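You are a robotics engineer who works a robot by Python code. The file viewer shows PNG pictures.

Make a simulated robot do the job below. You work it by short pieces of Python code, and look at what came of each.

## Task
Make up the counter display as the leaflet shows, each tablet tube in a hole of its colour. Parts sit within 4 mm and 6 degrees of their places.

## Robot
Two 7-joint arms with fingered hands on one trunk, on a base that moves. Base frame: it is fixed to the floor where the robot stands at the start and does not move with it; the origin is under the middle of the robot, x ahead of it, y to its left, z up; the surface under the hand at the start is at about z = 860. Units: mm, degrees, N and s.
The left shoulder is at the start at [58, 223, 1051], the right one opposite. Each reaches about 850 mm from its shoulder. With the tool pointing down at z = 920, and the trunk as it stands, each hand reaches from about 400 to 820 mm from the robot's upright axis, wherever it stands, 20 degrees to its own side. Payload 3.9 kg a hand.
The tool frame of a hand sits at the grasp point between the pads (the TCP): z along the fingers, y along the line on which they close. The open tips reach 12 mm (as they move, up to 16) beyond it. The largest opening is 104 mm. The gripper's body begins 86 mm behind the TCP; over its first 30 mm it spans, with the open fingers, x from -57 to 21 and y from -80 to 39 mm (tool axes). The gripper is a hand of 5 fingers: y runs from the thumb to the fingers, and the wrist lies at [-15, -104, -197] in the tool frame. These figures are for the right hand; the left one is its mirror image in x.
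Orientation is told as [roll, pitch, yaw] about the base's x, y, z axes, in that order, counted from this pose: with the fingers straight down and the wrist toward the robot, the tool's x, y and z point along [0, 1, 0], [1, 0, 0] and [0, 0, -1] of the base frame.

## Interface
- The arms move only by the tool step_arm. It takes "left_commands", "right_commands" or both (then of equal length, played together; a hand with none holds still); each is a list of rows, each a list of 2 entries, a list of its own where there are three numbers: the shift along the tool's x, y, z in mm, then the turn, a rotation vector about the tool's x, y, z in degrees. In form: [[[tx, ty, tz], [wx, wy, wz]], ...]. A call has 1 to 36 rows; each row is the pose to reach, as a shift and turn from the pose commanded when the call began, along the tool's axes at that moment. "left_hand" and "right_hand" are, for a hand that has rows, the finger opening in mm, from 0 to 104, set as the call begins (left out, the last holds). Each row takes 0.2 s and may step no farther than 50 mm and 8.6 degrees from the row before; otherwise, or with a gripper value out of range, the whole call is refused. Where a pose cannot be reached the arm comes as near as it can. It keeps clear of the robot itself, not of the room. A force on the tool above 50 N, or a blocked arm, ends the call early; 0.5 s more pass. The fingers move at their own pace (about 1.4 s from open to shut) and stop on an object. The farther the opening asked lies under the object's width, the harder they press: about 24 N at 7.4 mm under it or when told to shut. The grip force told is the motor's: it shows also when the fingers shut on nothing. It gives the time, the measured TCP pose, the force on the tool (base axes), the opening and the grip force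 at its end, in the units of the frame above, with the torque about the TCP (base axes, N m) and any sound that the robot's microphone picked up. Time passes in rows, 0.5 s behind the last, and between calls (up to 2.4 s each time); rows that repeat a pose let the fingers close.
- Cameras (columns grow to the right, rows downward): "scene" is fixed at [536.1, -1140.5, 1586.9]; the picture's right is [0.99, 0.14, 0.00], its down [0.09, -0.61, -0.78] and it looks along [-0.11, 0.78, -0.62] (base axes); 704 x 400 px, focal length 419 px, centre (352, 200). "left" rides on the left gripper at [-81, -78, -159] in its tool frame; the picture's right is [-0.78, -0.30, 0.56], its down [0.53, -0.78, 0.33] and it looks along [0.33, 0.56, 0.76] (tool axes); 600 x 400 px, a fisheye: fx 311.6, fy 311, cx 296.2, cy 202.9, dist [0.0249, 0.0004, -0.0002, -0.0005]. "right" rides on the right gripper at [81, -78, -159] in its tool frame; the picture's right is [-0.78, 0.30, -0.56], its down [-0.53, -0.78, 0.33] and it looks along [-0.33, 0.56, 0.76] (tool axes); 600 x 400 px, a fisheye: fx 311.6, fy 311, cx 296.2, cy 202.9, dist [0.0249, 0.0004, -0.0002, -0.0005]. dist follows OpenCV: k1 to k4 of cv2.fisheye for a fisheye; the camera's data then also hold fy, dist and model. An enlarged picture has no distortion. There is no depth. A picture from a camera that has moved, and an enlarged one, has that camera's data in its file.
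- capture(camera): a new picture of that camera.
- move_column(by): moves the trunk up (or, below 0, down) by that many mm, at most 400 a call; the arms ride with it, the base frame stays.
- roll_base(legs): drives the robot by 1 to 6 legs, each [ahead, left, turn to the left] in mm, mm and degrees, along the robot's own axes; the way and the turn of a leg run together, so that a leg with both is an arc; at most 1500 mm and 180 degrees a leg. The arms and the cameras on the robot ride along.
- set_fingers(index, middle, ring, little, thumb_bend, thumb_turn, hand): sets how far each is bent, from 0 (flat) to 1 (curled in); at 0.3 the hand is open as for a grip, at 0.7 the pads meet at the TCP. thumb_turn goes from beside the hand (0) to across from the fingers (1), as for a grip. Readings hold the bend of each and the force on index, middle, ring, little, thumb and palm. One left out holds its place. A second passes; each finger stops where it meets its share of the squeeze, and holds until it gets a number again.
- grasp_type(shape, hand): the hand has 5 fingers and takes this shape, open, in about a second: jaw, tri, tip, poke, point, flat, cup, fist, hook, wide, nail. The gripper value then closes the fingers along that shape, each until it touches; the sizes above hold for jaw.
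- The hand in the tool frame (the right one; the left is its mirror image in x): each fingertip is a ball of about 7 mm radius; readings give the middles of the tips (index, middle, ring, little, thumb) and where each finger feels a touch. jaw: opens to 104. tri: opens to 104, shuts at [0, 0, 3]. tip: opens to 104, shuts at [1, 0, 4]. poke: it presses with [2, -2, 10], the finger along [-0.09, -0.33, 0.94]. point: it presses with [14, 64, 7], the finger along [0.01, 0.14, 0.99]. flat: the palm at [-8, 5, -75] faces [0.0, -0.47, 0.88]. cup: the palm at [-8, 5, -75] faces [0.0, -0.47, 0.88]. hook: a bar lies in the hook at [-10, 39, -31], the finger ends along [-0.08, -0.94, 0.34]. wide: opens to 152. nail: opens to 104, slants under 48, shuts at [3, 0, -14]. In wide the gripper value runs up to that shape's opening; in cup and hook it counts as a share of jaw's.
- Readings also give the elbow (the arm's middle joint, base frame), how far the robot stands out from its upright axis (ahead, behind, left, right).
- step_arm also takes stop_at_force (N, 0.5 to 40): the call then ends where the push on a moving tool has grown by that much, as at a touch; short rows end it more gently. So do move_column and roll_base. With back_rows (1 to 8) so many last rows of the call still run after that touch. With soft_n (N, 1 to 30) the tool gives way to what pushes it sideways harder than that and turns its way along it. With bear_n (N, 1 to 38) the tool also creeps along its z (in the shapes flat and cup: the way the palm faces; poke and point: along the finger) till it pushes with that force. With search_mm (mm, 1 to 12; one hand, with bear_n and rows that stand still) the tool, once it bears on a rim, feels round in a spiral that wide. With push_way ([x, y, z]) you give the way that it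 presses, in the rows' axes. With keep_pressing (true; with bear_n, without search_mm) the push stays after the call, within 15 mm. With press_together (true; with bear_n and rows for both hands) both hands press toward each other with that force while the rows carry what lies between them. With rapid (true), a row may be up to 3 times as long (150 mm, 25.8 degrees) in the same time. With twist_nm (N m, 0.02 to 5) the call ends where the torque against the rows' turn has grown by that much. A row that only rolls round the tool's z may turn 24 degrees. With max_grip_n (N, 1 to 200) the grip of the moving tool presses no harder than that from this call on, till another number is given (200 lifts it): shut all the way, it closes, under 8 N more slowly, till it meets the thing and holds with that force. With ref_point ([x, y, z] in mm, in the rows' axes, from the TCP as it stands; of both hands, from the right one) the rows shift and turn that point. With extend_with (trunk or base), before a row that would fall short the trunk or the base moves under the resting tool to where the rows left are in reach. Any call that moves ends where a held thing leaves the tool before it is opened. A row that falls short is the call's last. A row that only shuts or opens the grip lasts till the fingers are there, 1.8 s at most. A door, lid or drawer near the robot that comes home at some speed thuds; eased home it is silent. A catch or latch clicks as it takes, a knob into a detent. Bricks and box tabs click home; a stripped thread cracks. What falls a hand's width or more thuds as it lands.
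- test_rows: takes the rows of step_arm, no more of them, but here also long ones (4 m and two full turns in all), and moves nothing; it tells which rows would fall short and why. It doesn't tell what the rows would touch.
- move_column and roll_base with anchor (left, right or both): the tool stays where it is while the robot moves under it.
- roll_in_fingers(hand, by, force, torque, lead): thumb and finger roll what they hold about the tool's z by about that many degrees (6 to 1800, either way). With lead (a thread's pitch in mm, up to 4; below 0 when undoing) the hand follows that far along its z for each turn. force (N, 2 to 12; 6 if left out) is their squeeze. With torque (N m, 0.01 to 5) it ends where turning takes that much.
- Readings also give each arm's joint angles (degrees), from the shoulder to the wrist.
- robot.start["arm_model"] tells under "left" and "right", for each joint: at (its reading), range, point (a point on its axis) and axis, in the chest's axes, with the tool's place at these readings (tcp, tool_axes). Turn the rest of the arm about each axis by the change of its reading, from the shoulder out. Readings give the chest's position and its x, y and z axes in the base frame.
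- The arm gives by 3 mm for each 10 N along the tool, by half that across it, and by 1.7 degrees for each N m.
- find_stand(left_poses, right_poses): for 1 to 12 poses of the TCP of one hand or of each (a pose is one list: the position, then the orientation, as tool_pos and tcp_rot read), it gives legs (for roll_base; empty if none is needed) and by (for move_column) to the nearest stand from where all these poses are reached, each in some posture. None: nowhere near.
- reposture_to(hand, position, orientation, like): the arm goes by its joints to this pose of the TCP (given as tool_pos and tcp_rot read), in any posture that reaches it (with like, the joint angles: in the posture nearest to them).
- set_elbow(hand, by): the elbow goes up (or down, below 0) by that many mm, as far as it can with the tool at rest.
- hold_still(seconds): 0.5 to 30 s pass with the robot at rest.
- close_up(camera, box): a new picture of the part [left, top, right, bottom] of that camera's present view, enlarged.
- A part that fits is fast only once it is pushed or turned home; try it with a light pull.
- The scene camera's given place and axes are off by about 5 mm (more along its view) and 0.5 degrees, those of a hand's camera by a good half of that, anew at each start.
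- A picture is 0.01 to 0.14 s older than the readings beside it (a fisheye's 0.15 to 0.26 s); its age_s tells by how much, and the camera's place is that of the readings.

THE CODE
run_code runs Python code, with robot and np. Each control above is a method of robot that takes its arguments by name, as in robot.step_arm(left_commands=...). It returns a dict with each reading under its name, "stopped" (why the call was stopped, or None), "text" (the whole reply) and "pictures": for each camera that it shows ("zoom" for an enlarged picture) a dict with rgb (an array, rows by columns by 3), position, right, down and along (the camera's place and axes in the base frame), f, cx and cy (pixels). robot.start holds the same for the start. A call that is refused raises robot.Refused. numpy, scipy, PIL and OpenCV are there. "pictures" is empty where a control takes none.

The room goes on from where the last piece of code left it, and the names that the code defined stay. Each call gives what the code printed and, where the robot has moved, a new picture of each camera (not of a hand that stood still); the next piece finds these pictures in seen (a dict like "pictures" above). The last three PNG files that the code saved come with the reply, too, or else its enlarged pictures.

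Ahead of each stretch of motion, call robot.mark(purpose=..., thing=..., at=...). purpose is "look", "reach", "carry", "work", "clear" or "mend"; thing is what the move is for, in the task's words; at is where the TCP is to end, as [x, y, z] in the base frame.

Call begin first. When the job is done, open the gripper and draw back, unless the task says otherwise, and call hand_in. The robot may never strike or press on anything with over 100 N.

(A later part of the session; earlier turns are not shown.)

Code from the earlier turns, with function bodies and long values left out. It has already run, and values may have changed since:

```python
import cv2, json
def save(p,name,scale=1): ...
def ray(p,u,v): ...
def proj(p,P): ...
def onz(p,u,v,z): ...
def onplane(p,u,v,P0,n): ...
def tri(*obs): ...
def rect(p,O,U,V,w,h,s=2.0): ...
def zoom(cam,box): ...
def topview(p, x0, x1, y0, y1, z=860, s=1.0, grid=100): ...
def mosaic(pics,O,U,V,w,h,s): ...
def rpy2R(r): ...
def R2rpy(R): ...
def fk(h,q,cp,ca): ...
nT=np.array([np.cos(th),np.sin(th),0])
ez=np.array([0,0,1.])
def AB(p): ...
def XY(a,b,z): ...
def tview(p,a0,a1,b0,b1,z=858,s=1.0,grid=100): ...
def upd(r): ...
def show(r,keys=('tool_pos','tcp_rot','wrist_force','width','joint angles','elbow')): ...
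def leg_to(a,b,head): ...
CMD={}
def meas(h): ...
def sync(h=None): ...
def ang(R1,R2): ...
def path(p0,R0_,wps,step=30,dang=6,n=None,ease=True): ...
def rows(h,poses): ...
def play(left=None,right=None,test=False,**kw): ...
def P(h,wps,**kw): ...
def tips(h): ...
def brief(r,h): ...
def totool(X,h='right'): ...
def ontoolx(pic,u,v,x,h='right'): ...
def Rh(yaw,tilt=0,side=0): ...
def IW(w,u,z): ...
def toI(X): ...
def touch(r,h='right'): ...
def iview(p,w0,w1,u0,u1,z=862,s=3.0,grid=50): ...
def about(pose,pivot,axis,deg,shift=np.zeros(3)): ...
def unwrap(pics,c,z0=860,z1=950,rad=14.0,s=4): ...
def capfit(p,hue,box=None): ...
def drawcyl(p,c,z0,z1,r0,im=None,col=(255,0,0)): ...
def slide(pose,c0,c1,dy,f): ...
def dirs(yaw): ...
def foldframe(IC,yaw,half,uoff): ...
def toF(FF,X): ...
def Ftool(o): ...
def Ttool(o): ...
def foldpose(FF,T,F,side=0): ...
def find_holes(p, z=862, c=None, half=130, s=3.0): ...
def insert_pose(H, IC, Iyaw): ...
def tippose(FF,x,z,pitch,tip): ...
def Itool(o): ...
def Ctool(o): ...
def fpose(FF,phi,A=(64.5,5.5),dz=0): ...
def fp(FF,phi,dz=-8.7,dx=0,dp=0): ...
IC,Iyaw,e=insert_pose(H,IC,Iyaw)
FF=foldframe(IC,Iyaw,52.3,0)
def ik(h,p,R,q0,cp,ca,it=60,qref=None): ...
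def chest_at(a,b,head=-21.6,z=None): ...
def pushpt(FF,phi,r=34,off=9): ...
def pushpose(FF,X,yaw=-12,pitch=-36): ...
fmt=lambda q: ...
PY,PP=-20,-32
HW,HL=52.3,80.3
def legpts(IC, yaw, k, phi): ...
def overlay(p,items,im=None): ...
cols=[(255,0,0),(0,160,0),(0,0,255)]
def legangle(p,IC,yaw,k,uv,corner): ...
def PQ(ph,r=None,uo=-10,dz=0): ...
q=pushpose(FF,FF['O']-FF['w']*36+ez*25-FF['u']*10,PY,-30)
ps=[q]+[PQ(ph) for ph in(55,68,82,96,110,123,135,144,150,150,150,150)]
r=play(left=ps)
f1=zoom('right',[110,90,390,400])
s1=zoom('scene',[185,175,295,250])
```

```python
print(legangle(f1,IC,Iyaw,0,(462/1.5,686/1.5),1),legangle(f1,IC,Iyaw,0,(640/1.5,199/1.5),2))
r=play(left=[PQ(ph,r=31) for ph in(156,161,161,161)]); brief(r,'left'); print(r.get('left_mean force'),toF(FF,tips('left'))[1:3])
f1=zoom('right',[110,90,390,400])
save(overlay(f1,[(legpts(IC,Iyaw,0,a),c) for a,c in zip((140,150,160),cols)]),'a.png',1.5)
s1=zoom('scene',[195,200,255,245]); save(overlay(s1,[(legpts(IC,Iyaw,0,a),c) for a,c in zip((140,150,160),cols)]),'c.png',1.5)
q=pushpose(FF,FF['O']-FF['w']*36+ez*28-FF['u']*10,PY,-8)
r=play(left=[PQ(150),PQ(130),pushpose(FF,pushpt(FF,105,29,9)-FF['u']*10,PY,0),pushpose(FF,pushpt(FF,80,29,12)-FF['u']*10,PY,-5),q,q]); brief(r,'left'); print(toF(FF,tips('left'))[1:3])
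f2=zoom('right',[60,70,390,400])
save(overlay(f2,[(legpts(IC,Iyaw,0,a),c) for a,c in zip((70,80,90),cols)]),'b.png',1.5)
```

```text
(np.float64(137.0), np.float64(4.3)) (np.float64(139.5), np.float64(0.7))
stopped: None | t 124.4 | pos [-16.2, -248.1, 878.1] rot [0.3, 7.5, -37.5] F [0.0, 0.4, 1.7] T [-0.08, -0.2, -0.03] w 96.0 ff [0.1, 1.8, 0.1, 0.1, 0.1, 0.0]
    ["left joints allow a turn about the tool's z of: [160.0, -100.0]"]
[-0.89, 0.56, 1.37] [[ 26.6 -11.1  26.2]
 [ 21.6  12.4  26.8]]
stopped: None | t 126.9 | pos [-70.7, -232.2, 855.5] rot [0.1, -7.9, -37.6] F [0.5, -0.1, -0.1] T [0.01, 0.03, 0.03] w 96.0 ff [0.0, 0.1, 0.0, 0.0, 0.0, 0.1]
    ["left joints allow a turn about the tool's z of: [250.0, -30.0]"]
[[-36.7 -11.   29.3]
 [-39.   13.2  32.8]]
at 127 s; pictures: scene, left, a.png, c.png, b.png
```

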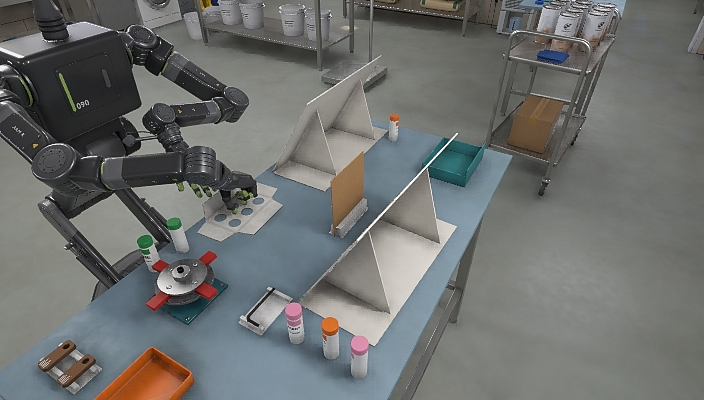

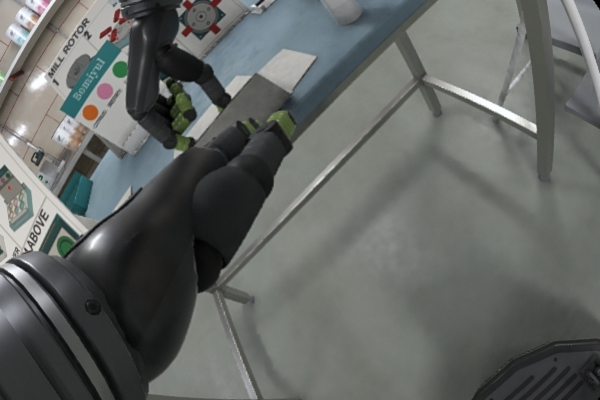

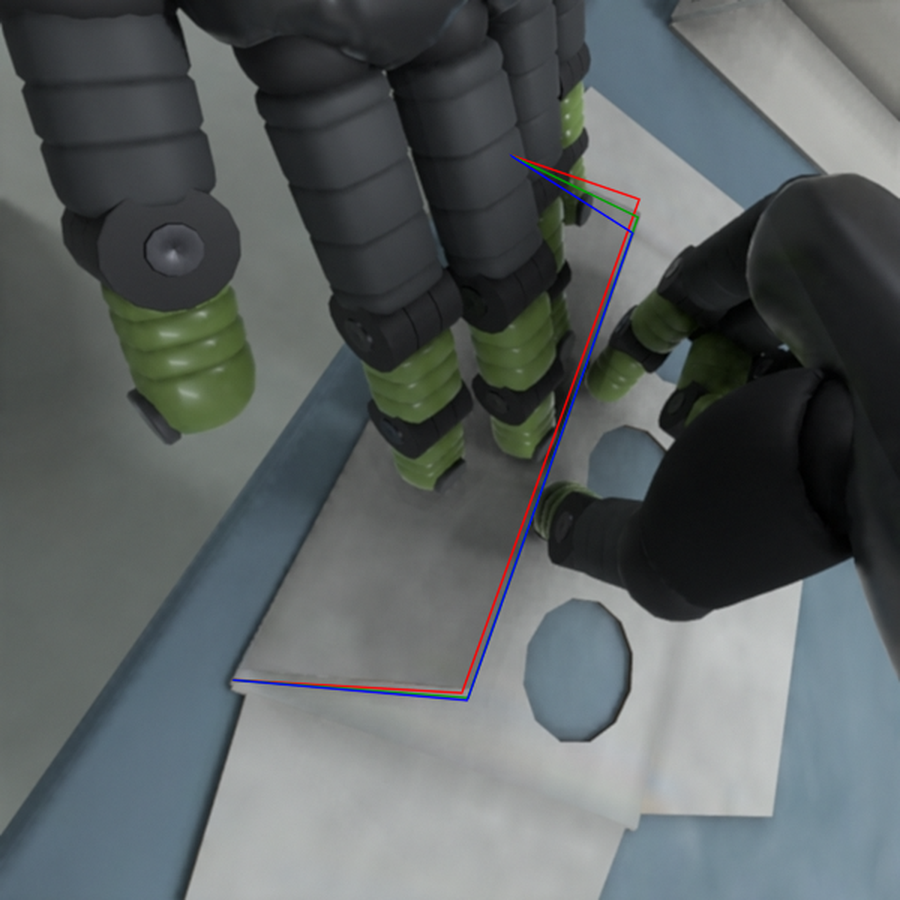

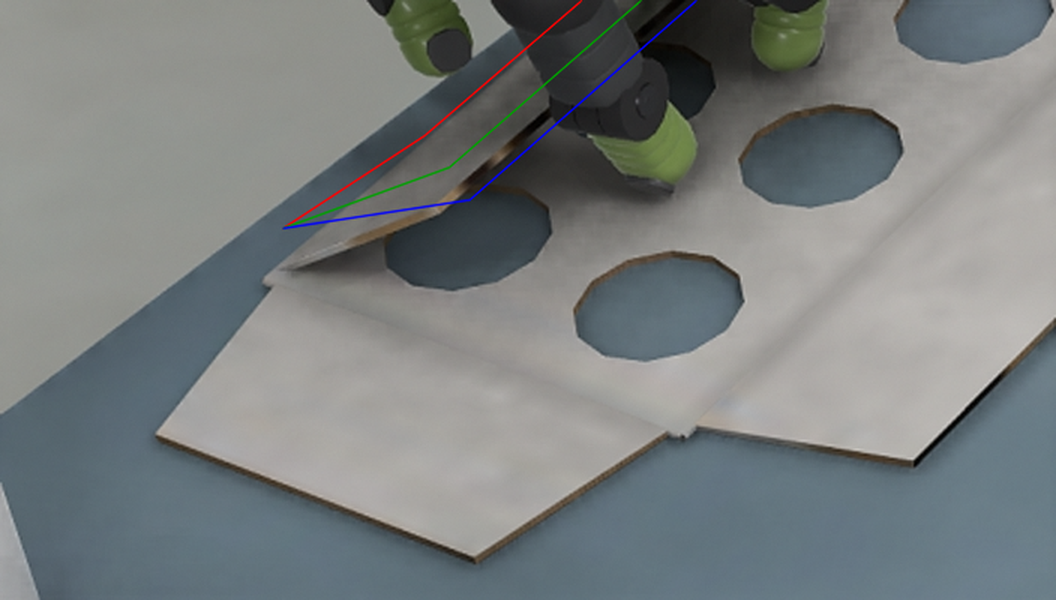

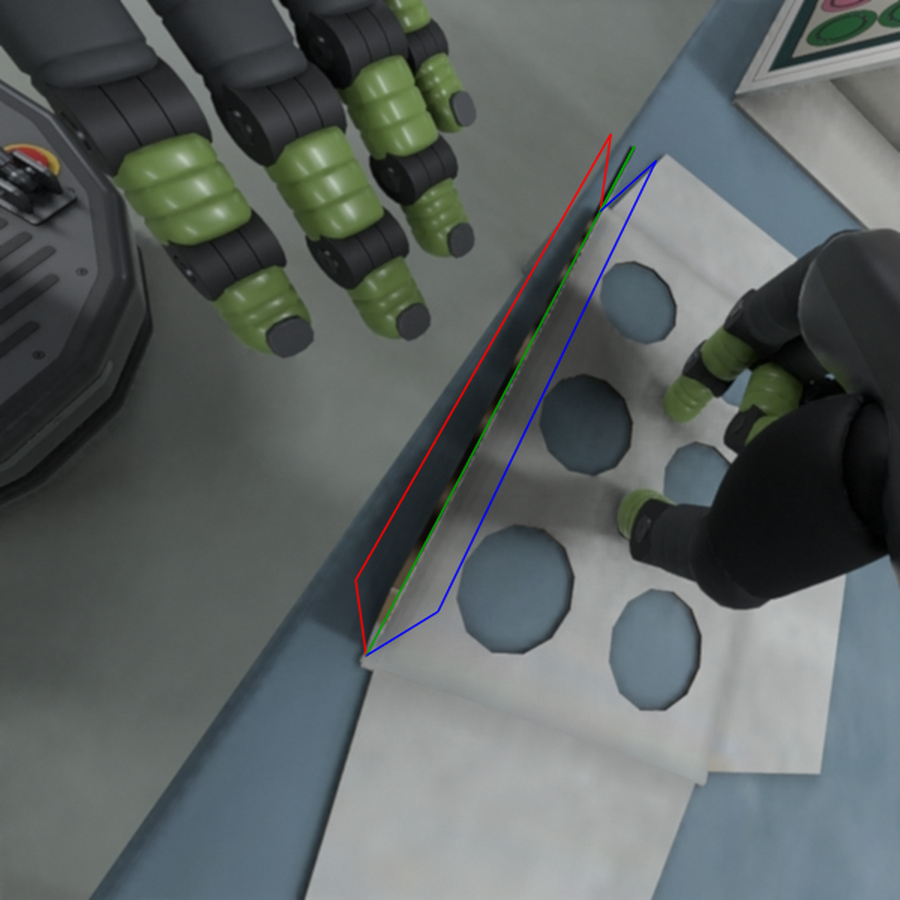

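```python
def phi_tips(FF):
    T=toF(FF,tips('left'))[:3]; return (180-np.degrees(np.arctan2(T[:,2]-1.5,T[:,0]))+np.degrees(np.arcsin(6.5/np.hypot(T[:,0],T[:,2]-1.5))))
def PT(x,z,pitch,uo=-4): return pushpose(FF,FF['O']+FF['w']*x+ez*z+FF['u']*uo,PY,pitch)
ps=[PT(-24,29,-5),PT(-10,31,0),PT(4,31,5),PT(16,27,9),PT(24,20,12),PT(28,15,13),PT(28,14,13),PT(28,14,13),PT(28,14,13)]
print(play(left=ps,test=True).split('\n')[0])
r=play(left=ps); brief(r,'left'); print(r.get('left_mean force'),toF(FF,tips('left'))[:3],phi_tips(FF))
s1=zoom('scene',[195,200,255,245]); save(s1,'c.png',1.5)
```

```text
every row is in reach
stopped: None | t 129.3 | pos [-11.7, -242.1, 881.4] rot [-0.2, 12.8, -37.9] F [-1.3, 2.2, 1.2] T [-0.06, -0.12, -0.07] w 96.0 ff [0.1, 1.2, 0.1, 0.1, 0.0, 0.1]
    ["left joints allow a turn about the tool's z of: [150.0, -100.0]"]
[-0.58, -0.17, 1.4] [[ 11.6 -22.1  23.9]
 [ 29.2  -5.6  19.2]
 [ 27.   18.9  23.5]] [132.3 159.7 151.6]
at 130 s; pictures: scene, left, c.png
```

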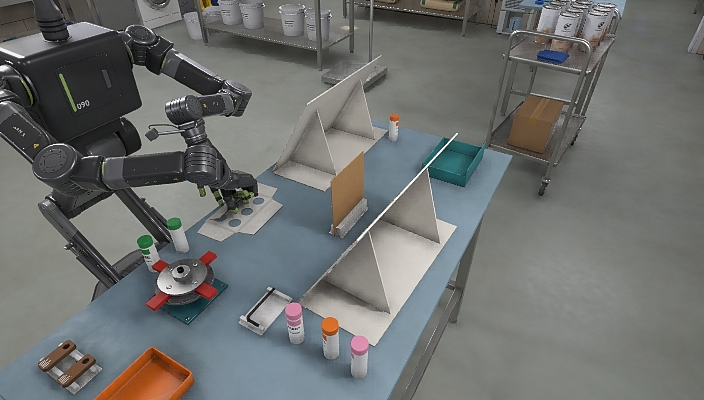

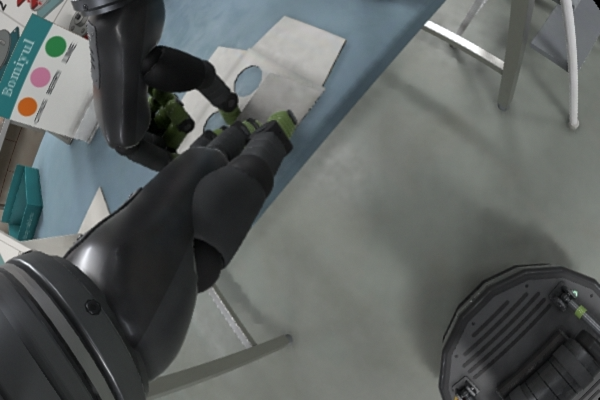

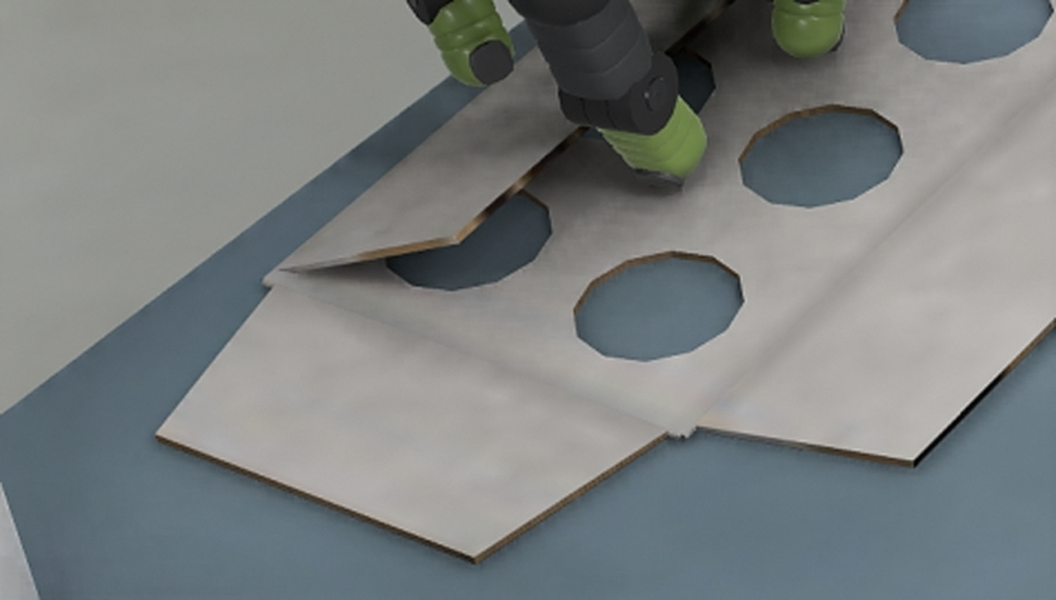

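```python
robot.mark(purpose='clear',thing='near leg of the insert',at=PT(-95,0,-28)[0].tolist())
ps=[PT(24,22,12),PT(10,30,8),PT(-12,31,2),PT(-36,28,-5),PT(-58,20,-12),PT(-76,12,-19),PT(-89,4,-25),PT(-95,0,-28)]
r=play(left=ps); brief(r,'left')
f2=zoom('right',[60,70,390,400])
H=find_holes(f2,c=IC); print(len(H),insert_pose(H,IC,Iyaw),IC,Iyaw)
save(overlay(f2,[(legpts(IC,Iyaw,0,a),c) for a,c in zip((80,90,100),cols)]),'b.png',1.5)
```

```text
stopped: None | t 132.5 | pos [-111.9, -221.3, 795.8] rot [0.1, -27.9, -37.6] F [0.8, 0.0, -0.7] T [-0.02, 0.03, -0.03] w 96.0 ff [0.1, 0.0, 0.0, 0.0, 0.0, 0.0]
    ["left joints allow a turn about the tool's z of: [120.0, -90.0]"]
4 (array([ 106.2, -302.2,  860. ]), np.float64(-18.07742215386814), np.float64(0.13675867532079167)) [ 105.4 -303.   860. ] -17.81129982695235
at 133 s; pictures: scene, left, b.png
```

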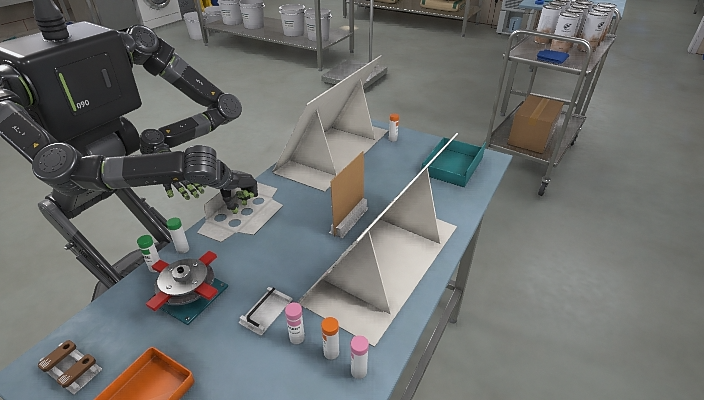

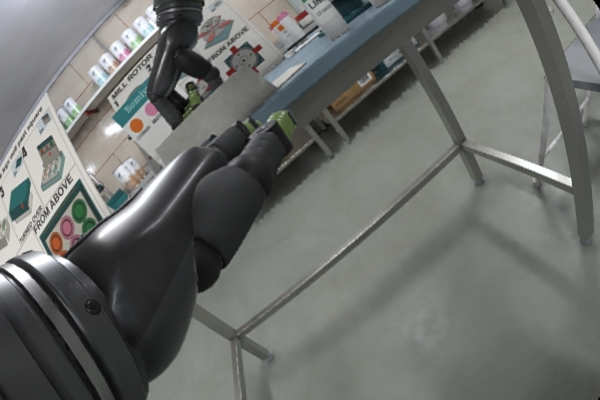

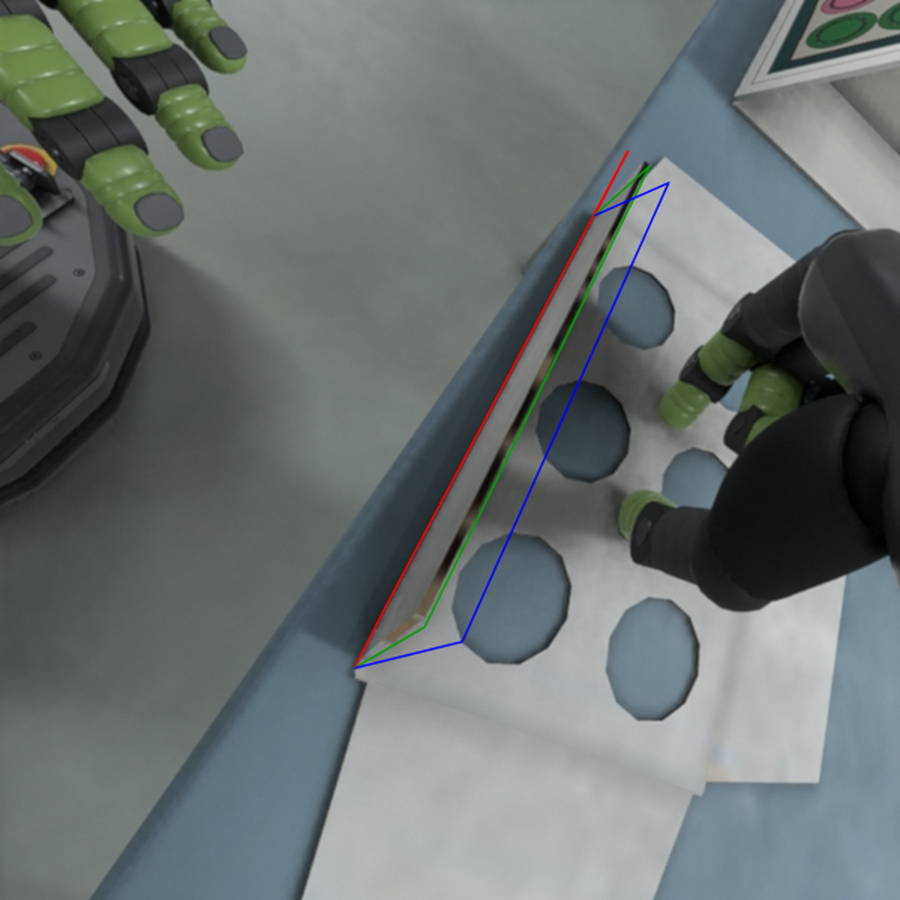

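```python
IC,Iyaw,e=insert_pose(H,IC,Iyaw)
def frame_k(IC,Iyaw,k):   # fold frame for leg k (k faces the robot)
    return foldframe(IC,Iyaw-90*k,[HW,HL][k%2],0)
def goto_leg(k):
    FF=frame_k(IC,Iyaw,k); g=FF['O']+FF['w']*0.0+ez*35; Rg=Rh(FF['yaw'])
    robot.mark(purpose='reach',thing='folded leg of the insert',at=g.tolist())
    sync('right'); p,R=CMD['right']
    ps=P('right',[(p+ez*28,R),(np.array([*p[:2],932])*0.8+0.2*(g+ez*37),Rh(FF['yaw']+70)),(g+ez*37,Rh(FF['yaw']+6)),(g+ez*22,Rg)],step=25,dang=7)
    return ps,(g,Rg)
ps,gq=goto_leg(0); print(len(ps),play(right=ps,test=True).split('\n')[0])
r=play(right=ps,right_hand=30); sync('right'); brief(r,'right')
r=play(right=P('right',[gq],n=3)); brief(r,'right'); touch(r); print(toF(frame_k(IC,Iyaw,0),tips('right')))
s1=zoom('scene',[185,165,305,250]); save(s1,'c.png',1.5)
```

```text
19 every row is in reach
stopped: None | t 136.9 | pos [55.9, -289.9, 907.8] rot [0.2, 0.2, -18.2] F [-0.3, -0.7, 0.4] T [-0.01, 0.02, 0.0] w 29.0 ff [0.1, 0.1, 0.0, 0.1, 0.1, 0.0]
    ["right joints allow a turn about the tool's z of: [120.0, -150.0]"]
stopped: None | t 137.7 | pos [56.5, -284.5, 895.4] rot [0.1, 0.2, -18.1] F [0.1, 0.2, -0.5] T [-0.02, 0.02, -0.02] w 29.0 ff [0.0, 0.0, 0.0, 0.1, 0.0, 0.0]
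    ["right joints allow a turn about the tool's z of: [120.0, -150.0]"]
   touch None 
   tips [[-0.3, 21.7, 4.1], [-8.0, -3.8, -47.0], [-24.6, -7.3, -56.5], [-36.3, -7.9, -62.4], [0.0, -22.9, 2.8]] grip 0.2 bend [0.57, 0.93, 0.95, 0.96, 0.59, 1.0]
[[ 21.3   1.1  31.2]
 [ -4.1  -6.7  82.4]
 [ -7.5 -23.3  91.9]
 [ -8.1 -35.   97.8]
 [-23.3   1.4  32.7]]
at 138 s; pictures: scene, right, c.png
```

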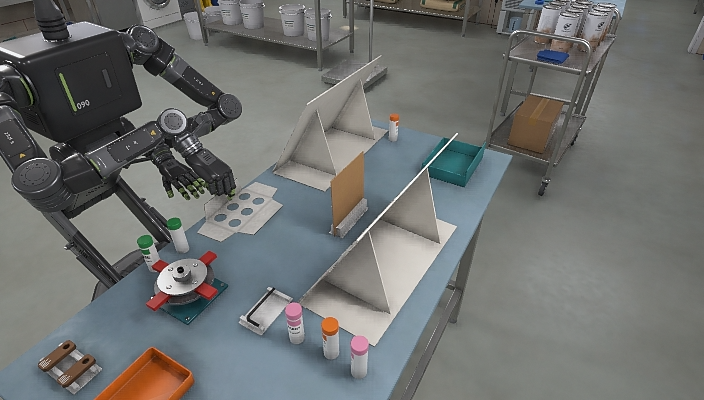

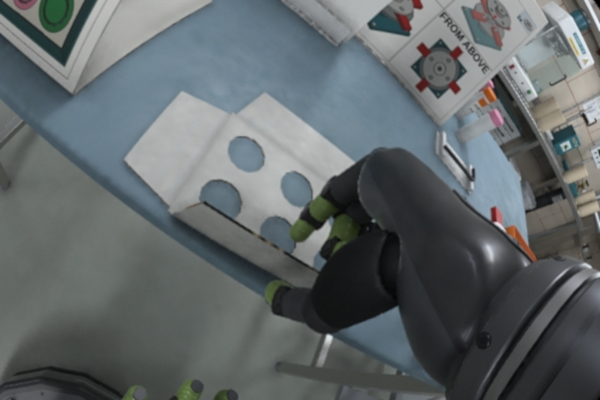

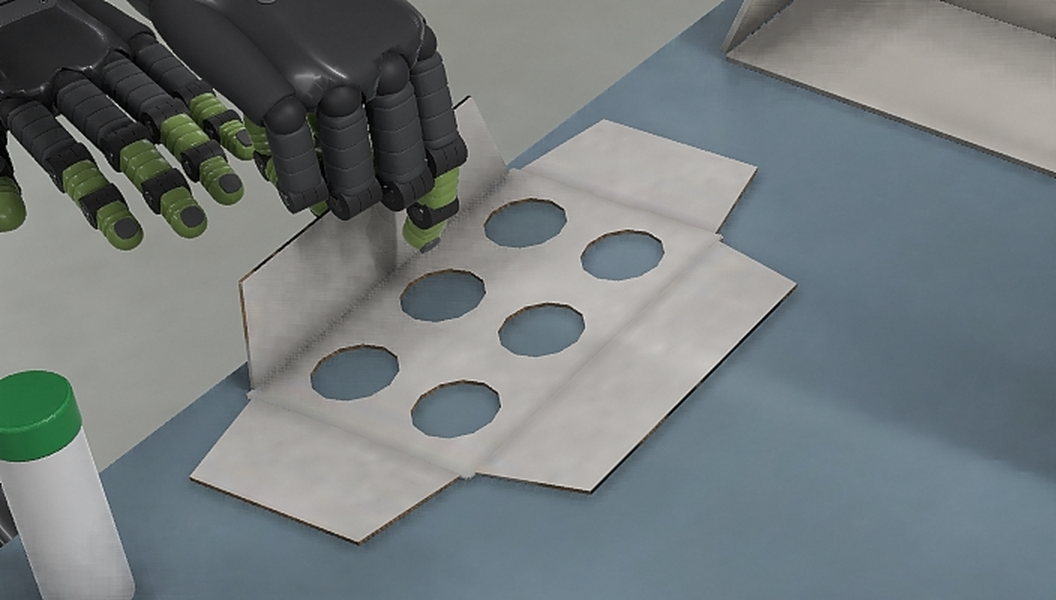

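```python
def turn_to(k):
    # k: the leg that is to overhang next; returns the poses for the right hand
    ICt=XY(157+[HW,HL][k%2],-243,860); dy=(-21.6+90*k)-Iyaw
    p,R=CMD['right']; n=15; t=np.arange(1,n+1)/n; f=0.4*t+0.6*(3*t*t-2*t**3)
    out=[]
    for x in f:
        q=about((p,R),IC,ez,dy*x,(ICt-IC)*min(1,x*1.5)+nT*10*np.sin(np.pi*x)+ez*2.0*min(1,x*10,(1-x)*10)); out.append(q)
    return out,ICt,Iyaw+dy
r=play(right=[CMD['right']],right_hand=0,max_grip_n=12); brief(r,'right'); touch(r)
ps,ICt,yt=turn_to(1); robot.mark(purpose='carry',thing='insert card, next leg over the edge',at=ps[-1][0].tolist())
t=play(right=ps,test=True); print(t.split('\n')[0])
if t.startswith('every'):
    r=play(right=ps); brief(r,'right'); touch(r)
    a=zoom('right',[60,40,420,400]); H=find_holes(a,c=ICt); print(len(H)); 
    save(tview(a,80,380,-420,-80,z=862,s=3,grid=50),'a.png')
    if len(H)>=2: IC,Iyaw,e=insert_pose(H,ICt,yt); print(AB(IC),Iyaw,e)
```

```text
stopped: None | t 139.3 | pos [56.5, -284.9, 895.5] rot [0.1, 0.2, -18.1] F [0.3, -0.1, -0.3] T [0.01, 0.02, 0.0] w 0.0 ff [8.0, 0.0, 0.0, 0.1, 7.8, 0.0]
    ["right joints allow a turn about the tool's z of: [120.0, -150.0]"]
   touch [[1.8, -0.4, 3.6], None, None, None, [-0.1, -2.4, 2.8]] 
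   tips [[2.3, 4.4, 4.2], [-7.9, -3.7, -48.6], [-23.8, -7.2, -56.6], [-36.7, -7.7, -63.5], [0.5, -8.0, 3.0]] grip 12.2 bend [0.69, 0.94, 0.96, 0.97, 0.7, 1.0]
every row is in reach
stopped: None | t 142.8 | pos [112.5, -360.6, 894.5] rot [0.1, 0.3, 68.4] F [0.2, 1.0, -0.1] T [0.02, 0.0, -0.02] w 0.0 ff [11.8, 0.0, 0.0, 0.0, 11.7, 0.0]
    ["right joints allow a turn about the tool's z of: [170.0, -10.0]"]
   touch [[2.4, -1.8, 4.6], None, None, None, [1.5, -2.6, 3.0]] 
   tips [[3.6, 4.0, 3.9], [-7.6, -1.9, -59.3], [-24.8, -4.9, -66.3], [-37.3, -6.2, -71.1], [-0.1, -6.7, 3.1]] grip 12.2 bend [0.69, 1.0, 1.0, 1.0, 0.7, 1.0]
3
[ 227.8 -244.5  860. ] 81.48180055089286 0.0824465872917699
at 143 s; pictures: scene, right, a.png
```

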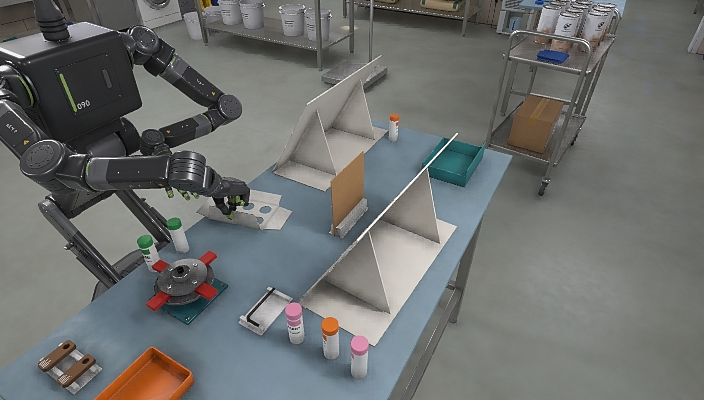

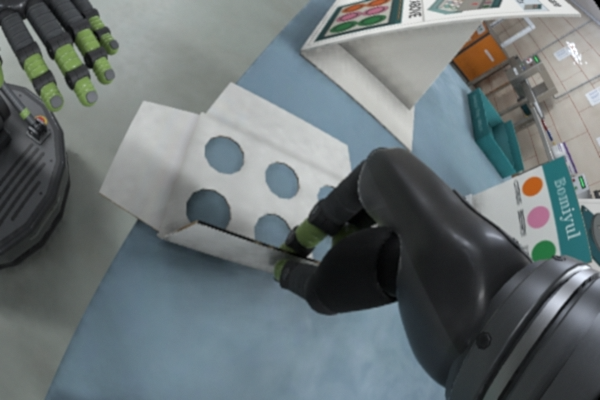

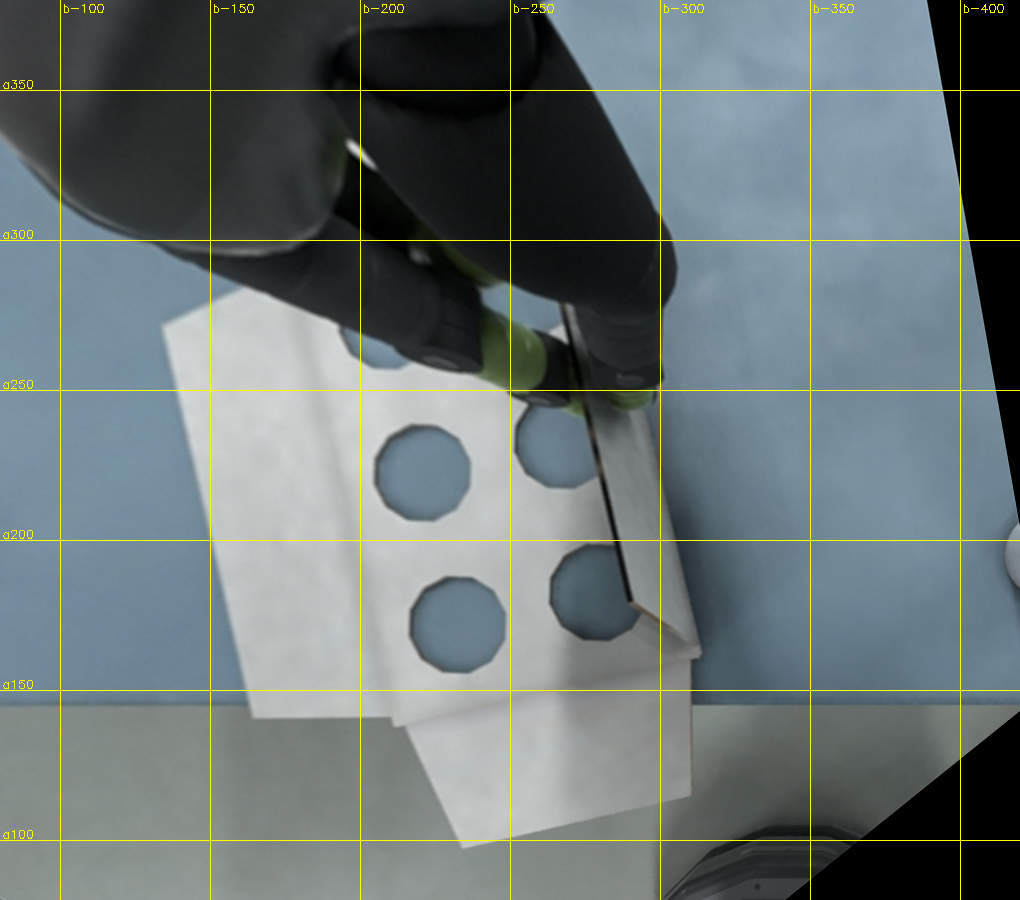

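```python
p,R=CMD['right']; ICt=XY(237.3,-243,860); dy=68.4-Iyaw
ps=[about((p,R),IC,ez,dy*x,(ICt-IC)*x+ez*z) for x,z in[(0.15,1),(0.5,1.5),(0.85,1),(1,0)]]
r=play(right=ps); brief(r,'right')
a=zoom('right',[60,40,420,400]); H=find_holes(a,c=ICt); IC,Iyaw,e=insert_pose(H,ICt,68.4); print(len(H),AB(IC),Iyaw,e)
FF=frame_k(IC,Iyaw,1)
def to_hold(FF,x,uo):
    hq=(FF['O']+FF['w']*x+FF['u']*uo+ez*13,Rh(FF['yaw']+90))
    robot.mark(purpose='reach',thing='insert card, hold the deck',at=hq[0].tolist())
    p,R=CMD['right']
    ps=[(p,R),(p+ez*6,R)]+path(p+ez*6,R,[(p+ez*32,R),(hq[0]*0.75+0.25*p+ez*46,hq[1]),(hq[0]+ez*25,hq[1]),(hq[0]+ez*8,hq[1])],step=22)
    return ps,hq
ps,hq=to_hold(FF,55.5,4); print(len(ps),[toF(FF,q[0]) for q in ps])
r=play(right=ps,right_hand=22,max_grip_n=200); brief(r,'right'); touch(r)
a=zoom('right',[60,40,420,400]); H=find_holes(a,c=IC); IC,Iyaw,e=insert_pose(H,IC,Iyaw); print(len(H),AB(IC),Iyaw,e)
FF=frame_k(IC,Iyaw,1); print(toF(FF,tips('right')))
s1=zoom('scene',[185,165,305,250]); save(s1,'c.png',1.5)
```

```text
stopped: None | t 144.0 | pos [110.3, -359.0, 894.9] rot [0.0, 0.1, 55.2] F [-0.5, -0.5, -0.2] T [0.0, -0.02, -0.03] w 0.0 ff [12.0, 0.0, 0.0, 0.0, 12.0, 0.0]
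    ["right joints allow a turn about the tool's z of: [160.0, -30.0]"]
3 [ 235.2 -244.8  860. ] 68.21648590661651 0.2804986914471215
10 [array([ 80.3, -49.8,  35. ]), array([ 80.3, -49.8,  41. ]), array([ 80.3, -49.8,  51.1]), array([ 80.3, -49.8,  65.5]), array([ 74.1, -36.4,  66.2]), array([ 66.8, -20.5,  65.2]), array([60.5, -6.9, 59.6]), array([57. ,  0.7, 44.6]), array([55.5,  4. , 31.1]), array([55.5,  4. , 21. ])]
stopped: None | t 147.6 | pos [107.4, -298.2, 880.9] rot [0.0, 0.1, 68.3] F [0.9, -0.3, 0.5] T [0.01, -0.02, 0.0] w 19.2 ff [0.0, 0.0, 0.0, 0.0, 0.0, 0.0]
    ["right joints allow a turn about the tool's z of: [170.0, -20.0]"]
   touch None 
   tips [[0.2, 18.1, 5.0], [-7.8, -4.3, -47.9], [-24.8, -7.1, -54.7], [-37.7, -8.3, -62.1], [-0.4, -19.5, 3.4]] grip 0.0 bend [0.6, 0.93, 0.95, 0.96, 0.62, 1.0]
3 [ 236.7 -242.8  860. ] 65.04926806590726 0.4451455697154927
[[ 51.8  21.5  15.9]
 [ 61.   -0.3  68.8]
 [ 78.1  -2.1  75.6]
 [ 91.1  -2.6  83. ]
 [ 54.5 -16.   17.5]]
at 148 s; pictures: scene, right, c.png
```

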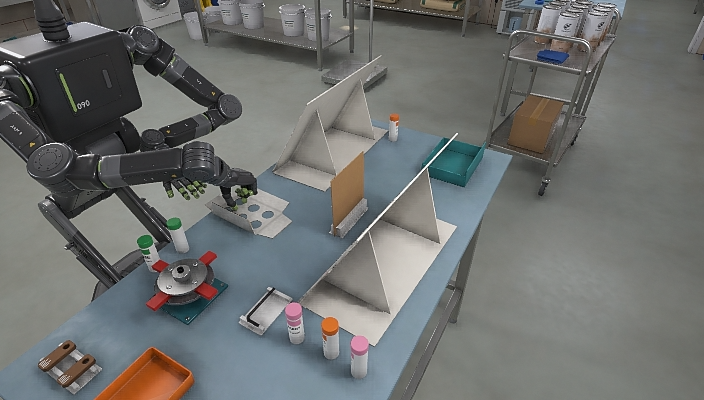

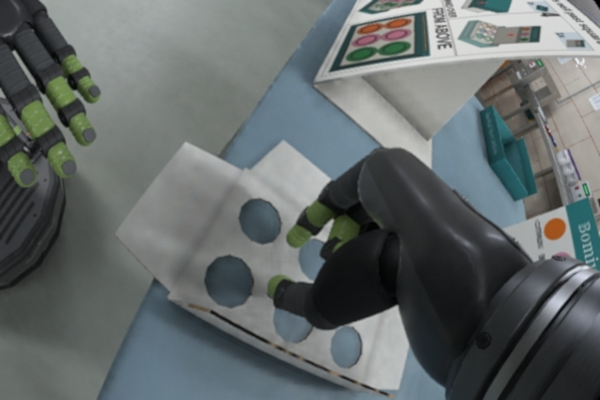

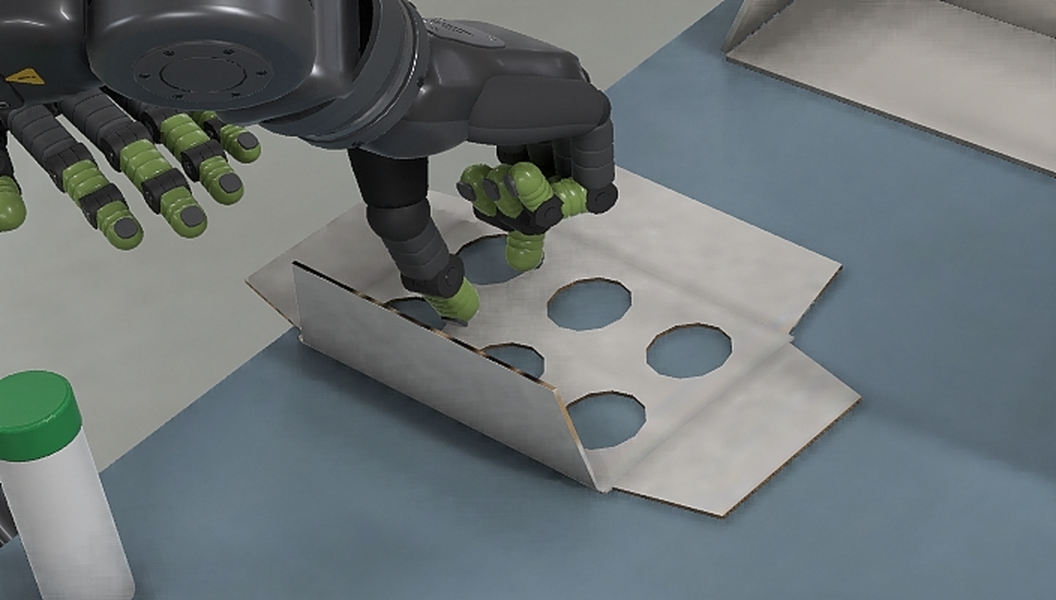

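```python
def press_hold(FF,x,uo):
    hq=(FF['O']+FF['w']*x+FF['u']*uo+ez*10,Rh(FF['yaw']+90))
    r=play(right=P('right',[(hq[0]+ez*5,hq[1]),hq],n=3)+[hq]*3,bear_n=16); brief(r,'right'); print(toF(FF,tips('right'))[[0,4]]); return r
def fold_sweep(zend=14,xend=28,uo=-4):
    robot.mark(purpose='work',thing='fold a leg of the insert',at=PT(xend,zend,13,uo)[0].tolist())
    wp=[(-80,-7,-30),(-60,-11,-32),(-40,-12,-32),(-34,-4,-32),(-34,7,-32),(-31,16,-30),(-25,23,-24),(-16,28,-17),(-6,30,-9),(5,30,-1),(16,26,6),(24,20,11),(xend,zend+1,13)]+[(xend,zend,13)]*3
    ps=[PT(x,z,pt,uo) for x,z,pt in wp]
    t=play(left=ps,test=True).split('\n')[0]
    if not t.startswith('every'): print(t); return
    r=play(left=ps); brief(r,'left'); print(r.get('left_mean force'),toF(FF,tips('left'))[:3],phi_tips(FF)); brief(r,'right')
robot.mark(purpose='work',thing='hold the deck of the insert down',at=(FF['O']+FF['w']*56+ez*13).tolist())
r=press_hold(FF,56,2)
if not r['stopped']:
    fold_sweep()
    f1=zoom('right',[110,90,390,400]); save(overlay(f1,[(legpts(IC,Iyaw,1,a),c) for a,c in zip((140,150,160),cols)]),'a.png',1.3)
    s1=zoom('scene',[185,165,305,250]); save(s1,'c.png',1.5)
```

```text
stopped: None | t 149.3 | pos [110.6, -295.4, 872.8] rot [-0.1, -0.4, 65.5] F [4.0, 2.3, 13.3] T [0.2, -0.03, -0.06] w 24.3 ff [11.9, 0.0, 0.1, 0.0, 1.5, 0.0]
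    ["right joints allow a turn about the tool's z of: [160.0, -20.0]"]
[[53.5 22.7 10.9]
 [53.8 -5.3 11.1]]
stopped: stopped in row 3 (right hand): the held thing left the tool; the commanded pose is now the measured one | t 150.3 | pos [-84.4, -206.4, 786.1] rot [0.1, -30.0, -43.7] F [0.2, -0.4, 0.1] T [-0.03, -0.01, 0.01] w 96.0 ff [0.1, 0.1, 0.0, 0.0, 0.0, 0.0]
    ["left joints allow a turn about the tool's z of: [110.0, -100.0]", 'stopped in row 3 (right hand): the held thing left the tool; the commanded pose is now the measured one']
None [[-96.6 -28.5  -3.6]
 [-78.4 -10.2  -3.7]
 [-81.4  13.9  -4.6]] [360.8 360.9 360.3]
stopped: stopped in row 3 (right hand): the held thing left the tool; the commanded pose is now the measured one | t 150.3 | pos [110.9, -296.5, 875.0] rot [0.1, -0.8, 65.2] F [0.8, 0.4, 2.5] T [0.01, 0.0, -0.02] w 22.3 ff [1.1, 0.0, 0.0, 0.0, 2.4, 0.1]
    ["left joints allow a turn about the tool's z of: [110.0, -100.0]", 'stopped in row 3 (right hand): the held thing left the tool; the commanded pose is now the measured one']
at 150 s; pictures: scene, right, left, a.png, c.png
```

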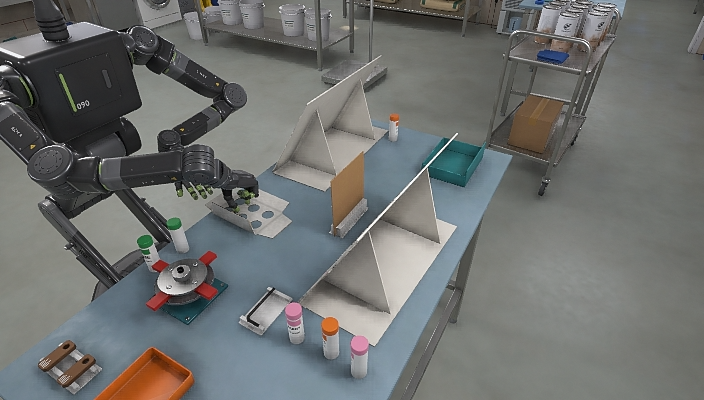

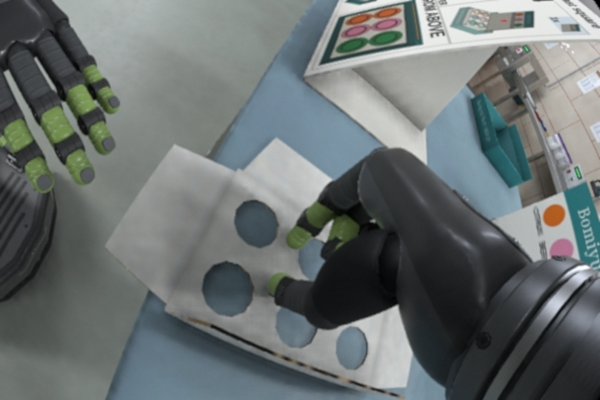

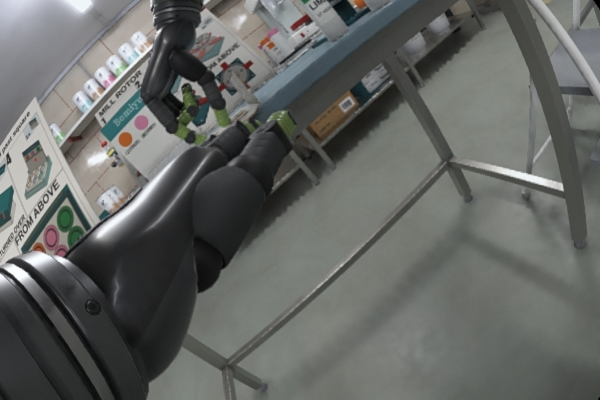

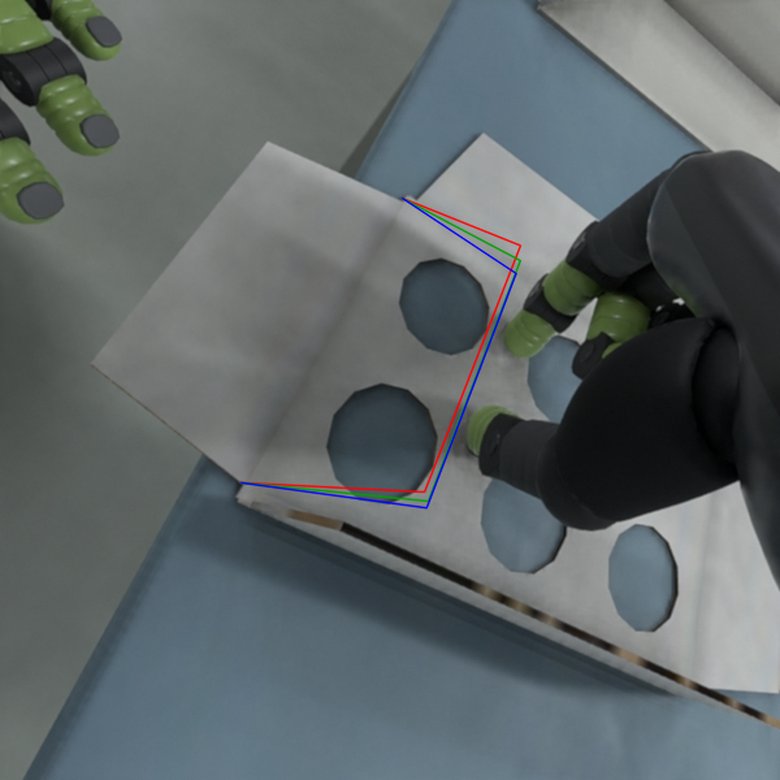

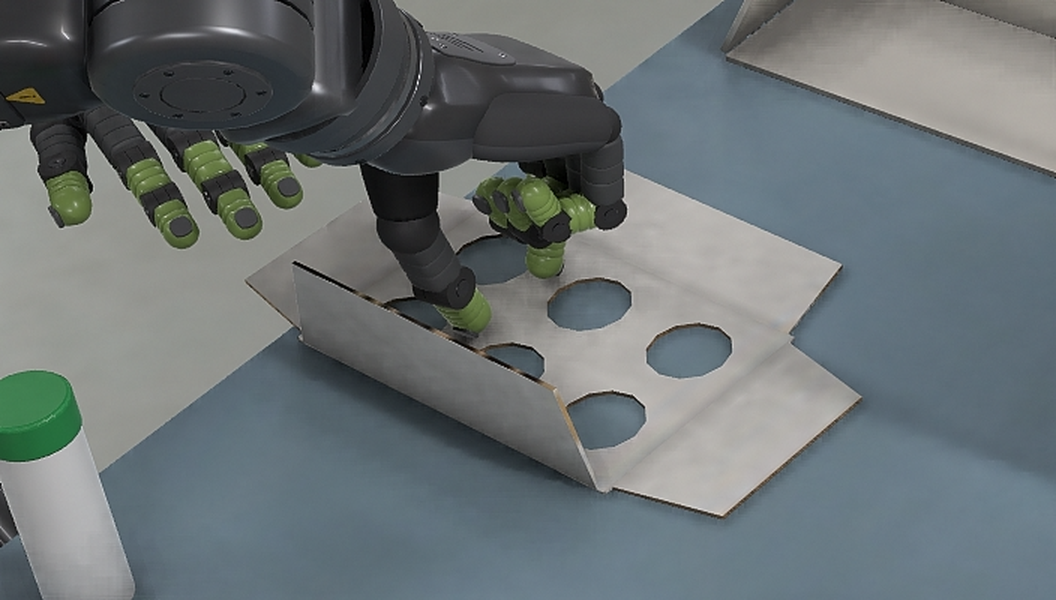

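```python
sync()
r=upd(robot.set_fingers(hand='right',index=0.6,thumb_bend=0.6)); brief(r,'right'); touch(r); sync('right')
hq=(FF['O']+FF['w']*57+FF['u']*1+ez*11,Rh(FF['yaw']+90))
r=play(right=[hq]*5,bear_n=15); brief(r,'right'); touch(r); print(toF(FF,tips('right'))[[0,4]])
a=zoom('right',[60,40,420,400]); H=find_holes(a,c=IC); print(len(H),insert_pose(H,IC,Iyaw),IC,Iyaw)
```

```text
stopped: None | t 151.5 | pos [111.8, -295.8, 874.2] rot [0.1, -0.5, 65.2] F [-0.2, -0.3, 5.6] T [-0.14, 0.1, 0.0] w 29.5 ff [0.0, 0.1, 0.0, 0.1, 5.0, 0.0]
   touch [None, None, None, None, [3.4, -27.7, 12.7]] 
   tips [[5.2, 19.9, 4.3], [-8.7, -4.3, -46.6], [-25.4, -6.8, -56.6], [-36.6, -9.0, -62.3], [-0.9, -24.6, 3.0]] grip 2.2 bend [0.6, 0.93, 0.95, 0.97, 0.59, 1.0]
stopped: None | t 153.0 | pos [110.0, -299.7, 873.7] rot [-0.2, -0.1, 65.2] F [0.0, 0.5, 15.6] T [-0.13, 0.15, 0.0] w 24.7 ff [3.3, 0.0, 0.1, 0.0, 11.4, 0.0]
    ["right joints allow a turn about the tool's z of: [170.0, -20.0]"]
   touch [[9.7, 19.8, 12.6], None, None, None, [2.2, -22.9, 11.9]] 
   tips [[5.6, 19.0, 4.4], [-8.7, -4.3, -46.6], [-25.4, -6.8, -56.6], [-36.6, -9.0, -62.3], [0.6, -20.0, 2.9]] grip 7.4 bend [0.61, 0.93, 0.95, 0.97, 0.59, 1.0]
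[[ 50.3  22.2   9.3]
 [ 55.4 -16.8  10.8]]
2 (array([ 128.8, -317.5,  860. ]), np.float64(65.48503629824611), np.float64(0.3114663980056207)) [ 130.7 -312.9  860. ] 65.04926806590726
at 153 s; pictures: scene, right, 280_zoom.png
```

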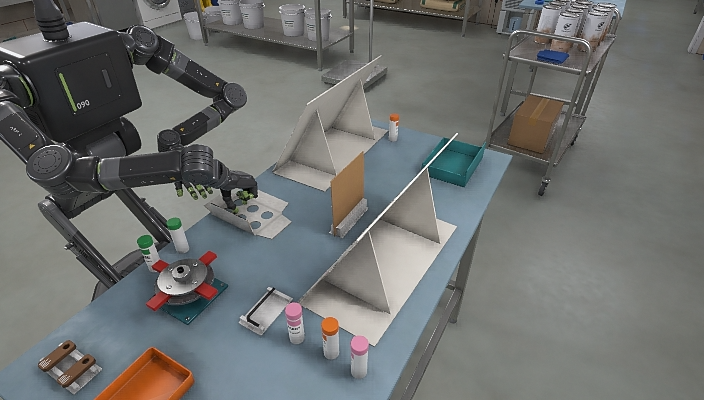

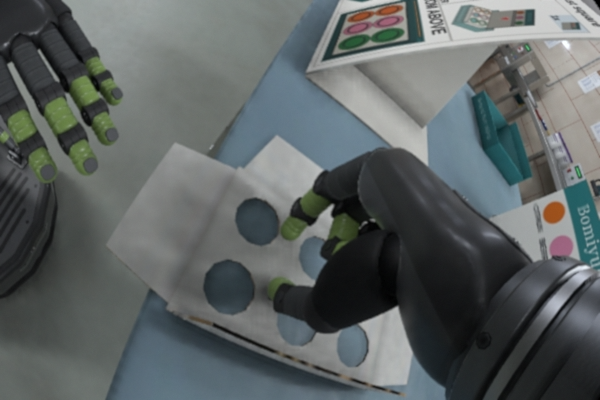

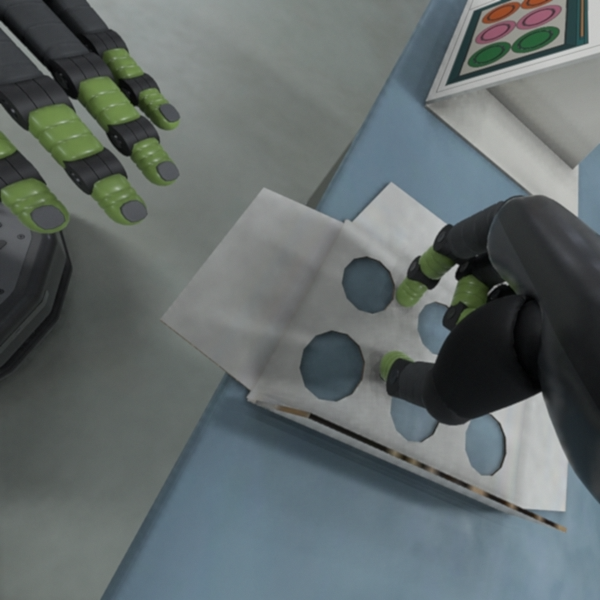

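```python
IC,Iyaw,e=insert_pose(H,IC,Iyaw); FF=frame_k(IC,Iyaw,1)
def fold_sweep(zend=14,xend=28,uo=-4,skip=0):
    robot.mark(purpose='work',thing='fold a leg of the insert',at=PT(xend,zend,13,uo)[0].tolist())
    wp=[(-80,-7,-30),(-60,-11,-32),(-40,-12,-32),(-34,-4,-32),(-34,7,-32),(-31,16,-30),(-25,23,-24),(-16,28,-17),(-6,30,-9),(5,30,-1),(16,26,6),(24,20,11),(xend,zend+1,13)]+[(xend,zend,13)]*3
    ps=[PT(x,z,pt,uo) for x,z,pt in wp[skip:]]
    t=play(left=ps,test=True).split('\n')[0]
    if not t.startswith('every'): print(t); return
    r=play(left=ps); brief(r,'left'); print(r.get('left_mean force'),toF(FF,tips('left'))[:3],phi_tips(FF)); brief(r,'right')
    return r
r=fold_sweep(skip=1)
f1=zoom('right',[110,90,390,400]); save(overlay(f1,[(legpts(IC,Iyaw,1,a),c) for a,c in zip((140,150,160),cols)]),'a.png',1.3)
s1=zoom('scene',[185,165,305,250]); save(s1,'c.png',1.5)
```

```text
stopped: None | t 157.3 | pos [-5.4, -229.8, 881.1] rot [0.0, 12.5, -44.5] F [0.6, -0.3, 1.2] T [-0.07, -0.09, -0.02] w 96.0 ff [0.0, 0.9, 0.1, 0.0, 0.1, 0.0]
    ["left joints allow a turn about the tool's z of: [150.0, -110.0]"]
[-0.66, 0.33, 1.04] [[ 11.3 -21.3  25.1]
 [ 28.7  -3.1  18.6]
 [ 26.6  21.   23.8]] [129.9 160.4 150.8]
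stopped: None | t 157.3 | pos [110.3, -301.1, 873.7] rot [-0.1, -0.5, 65.2] F [-1.6, 0.1, 15.8] T [-0.08, 0.16, -0.02] w 24.9 ff [5.8, 0.1, 0.1, 0.0, 10.5, 0.0]
    ["left joints allow a turn about the tool's z of: [150.0, -110.0]"]
at 158 s; pictures: scene, left, a.png, c.png
```

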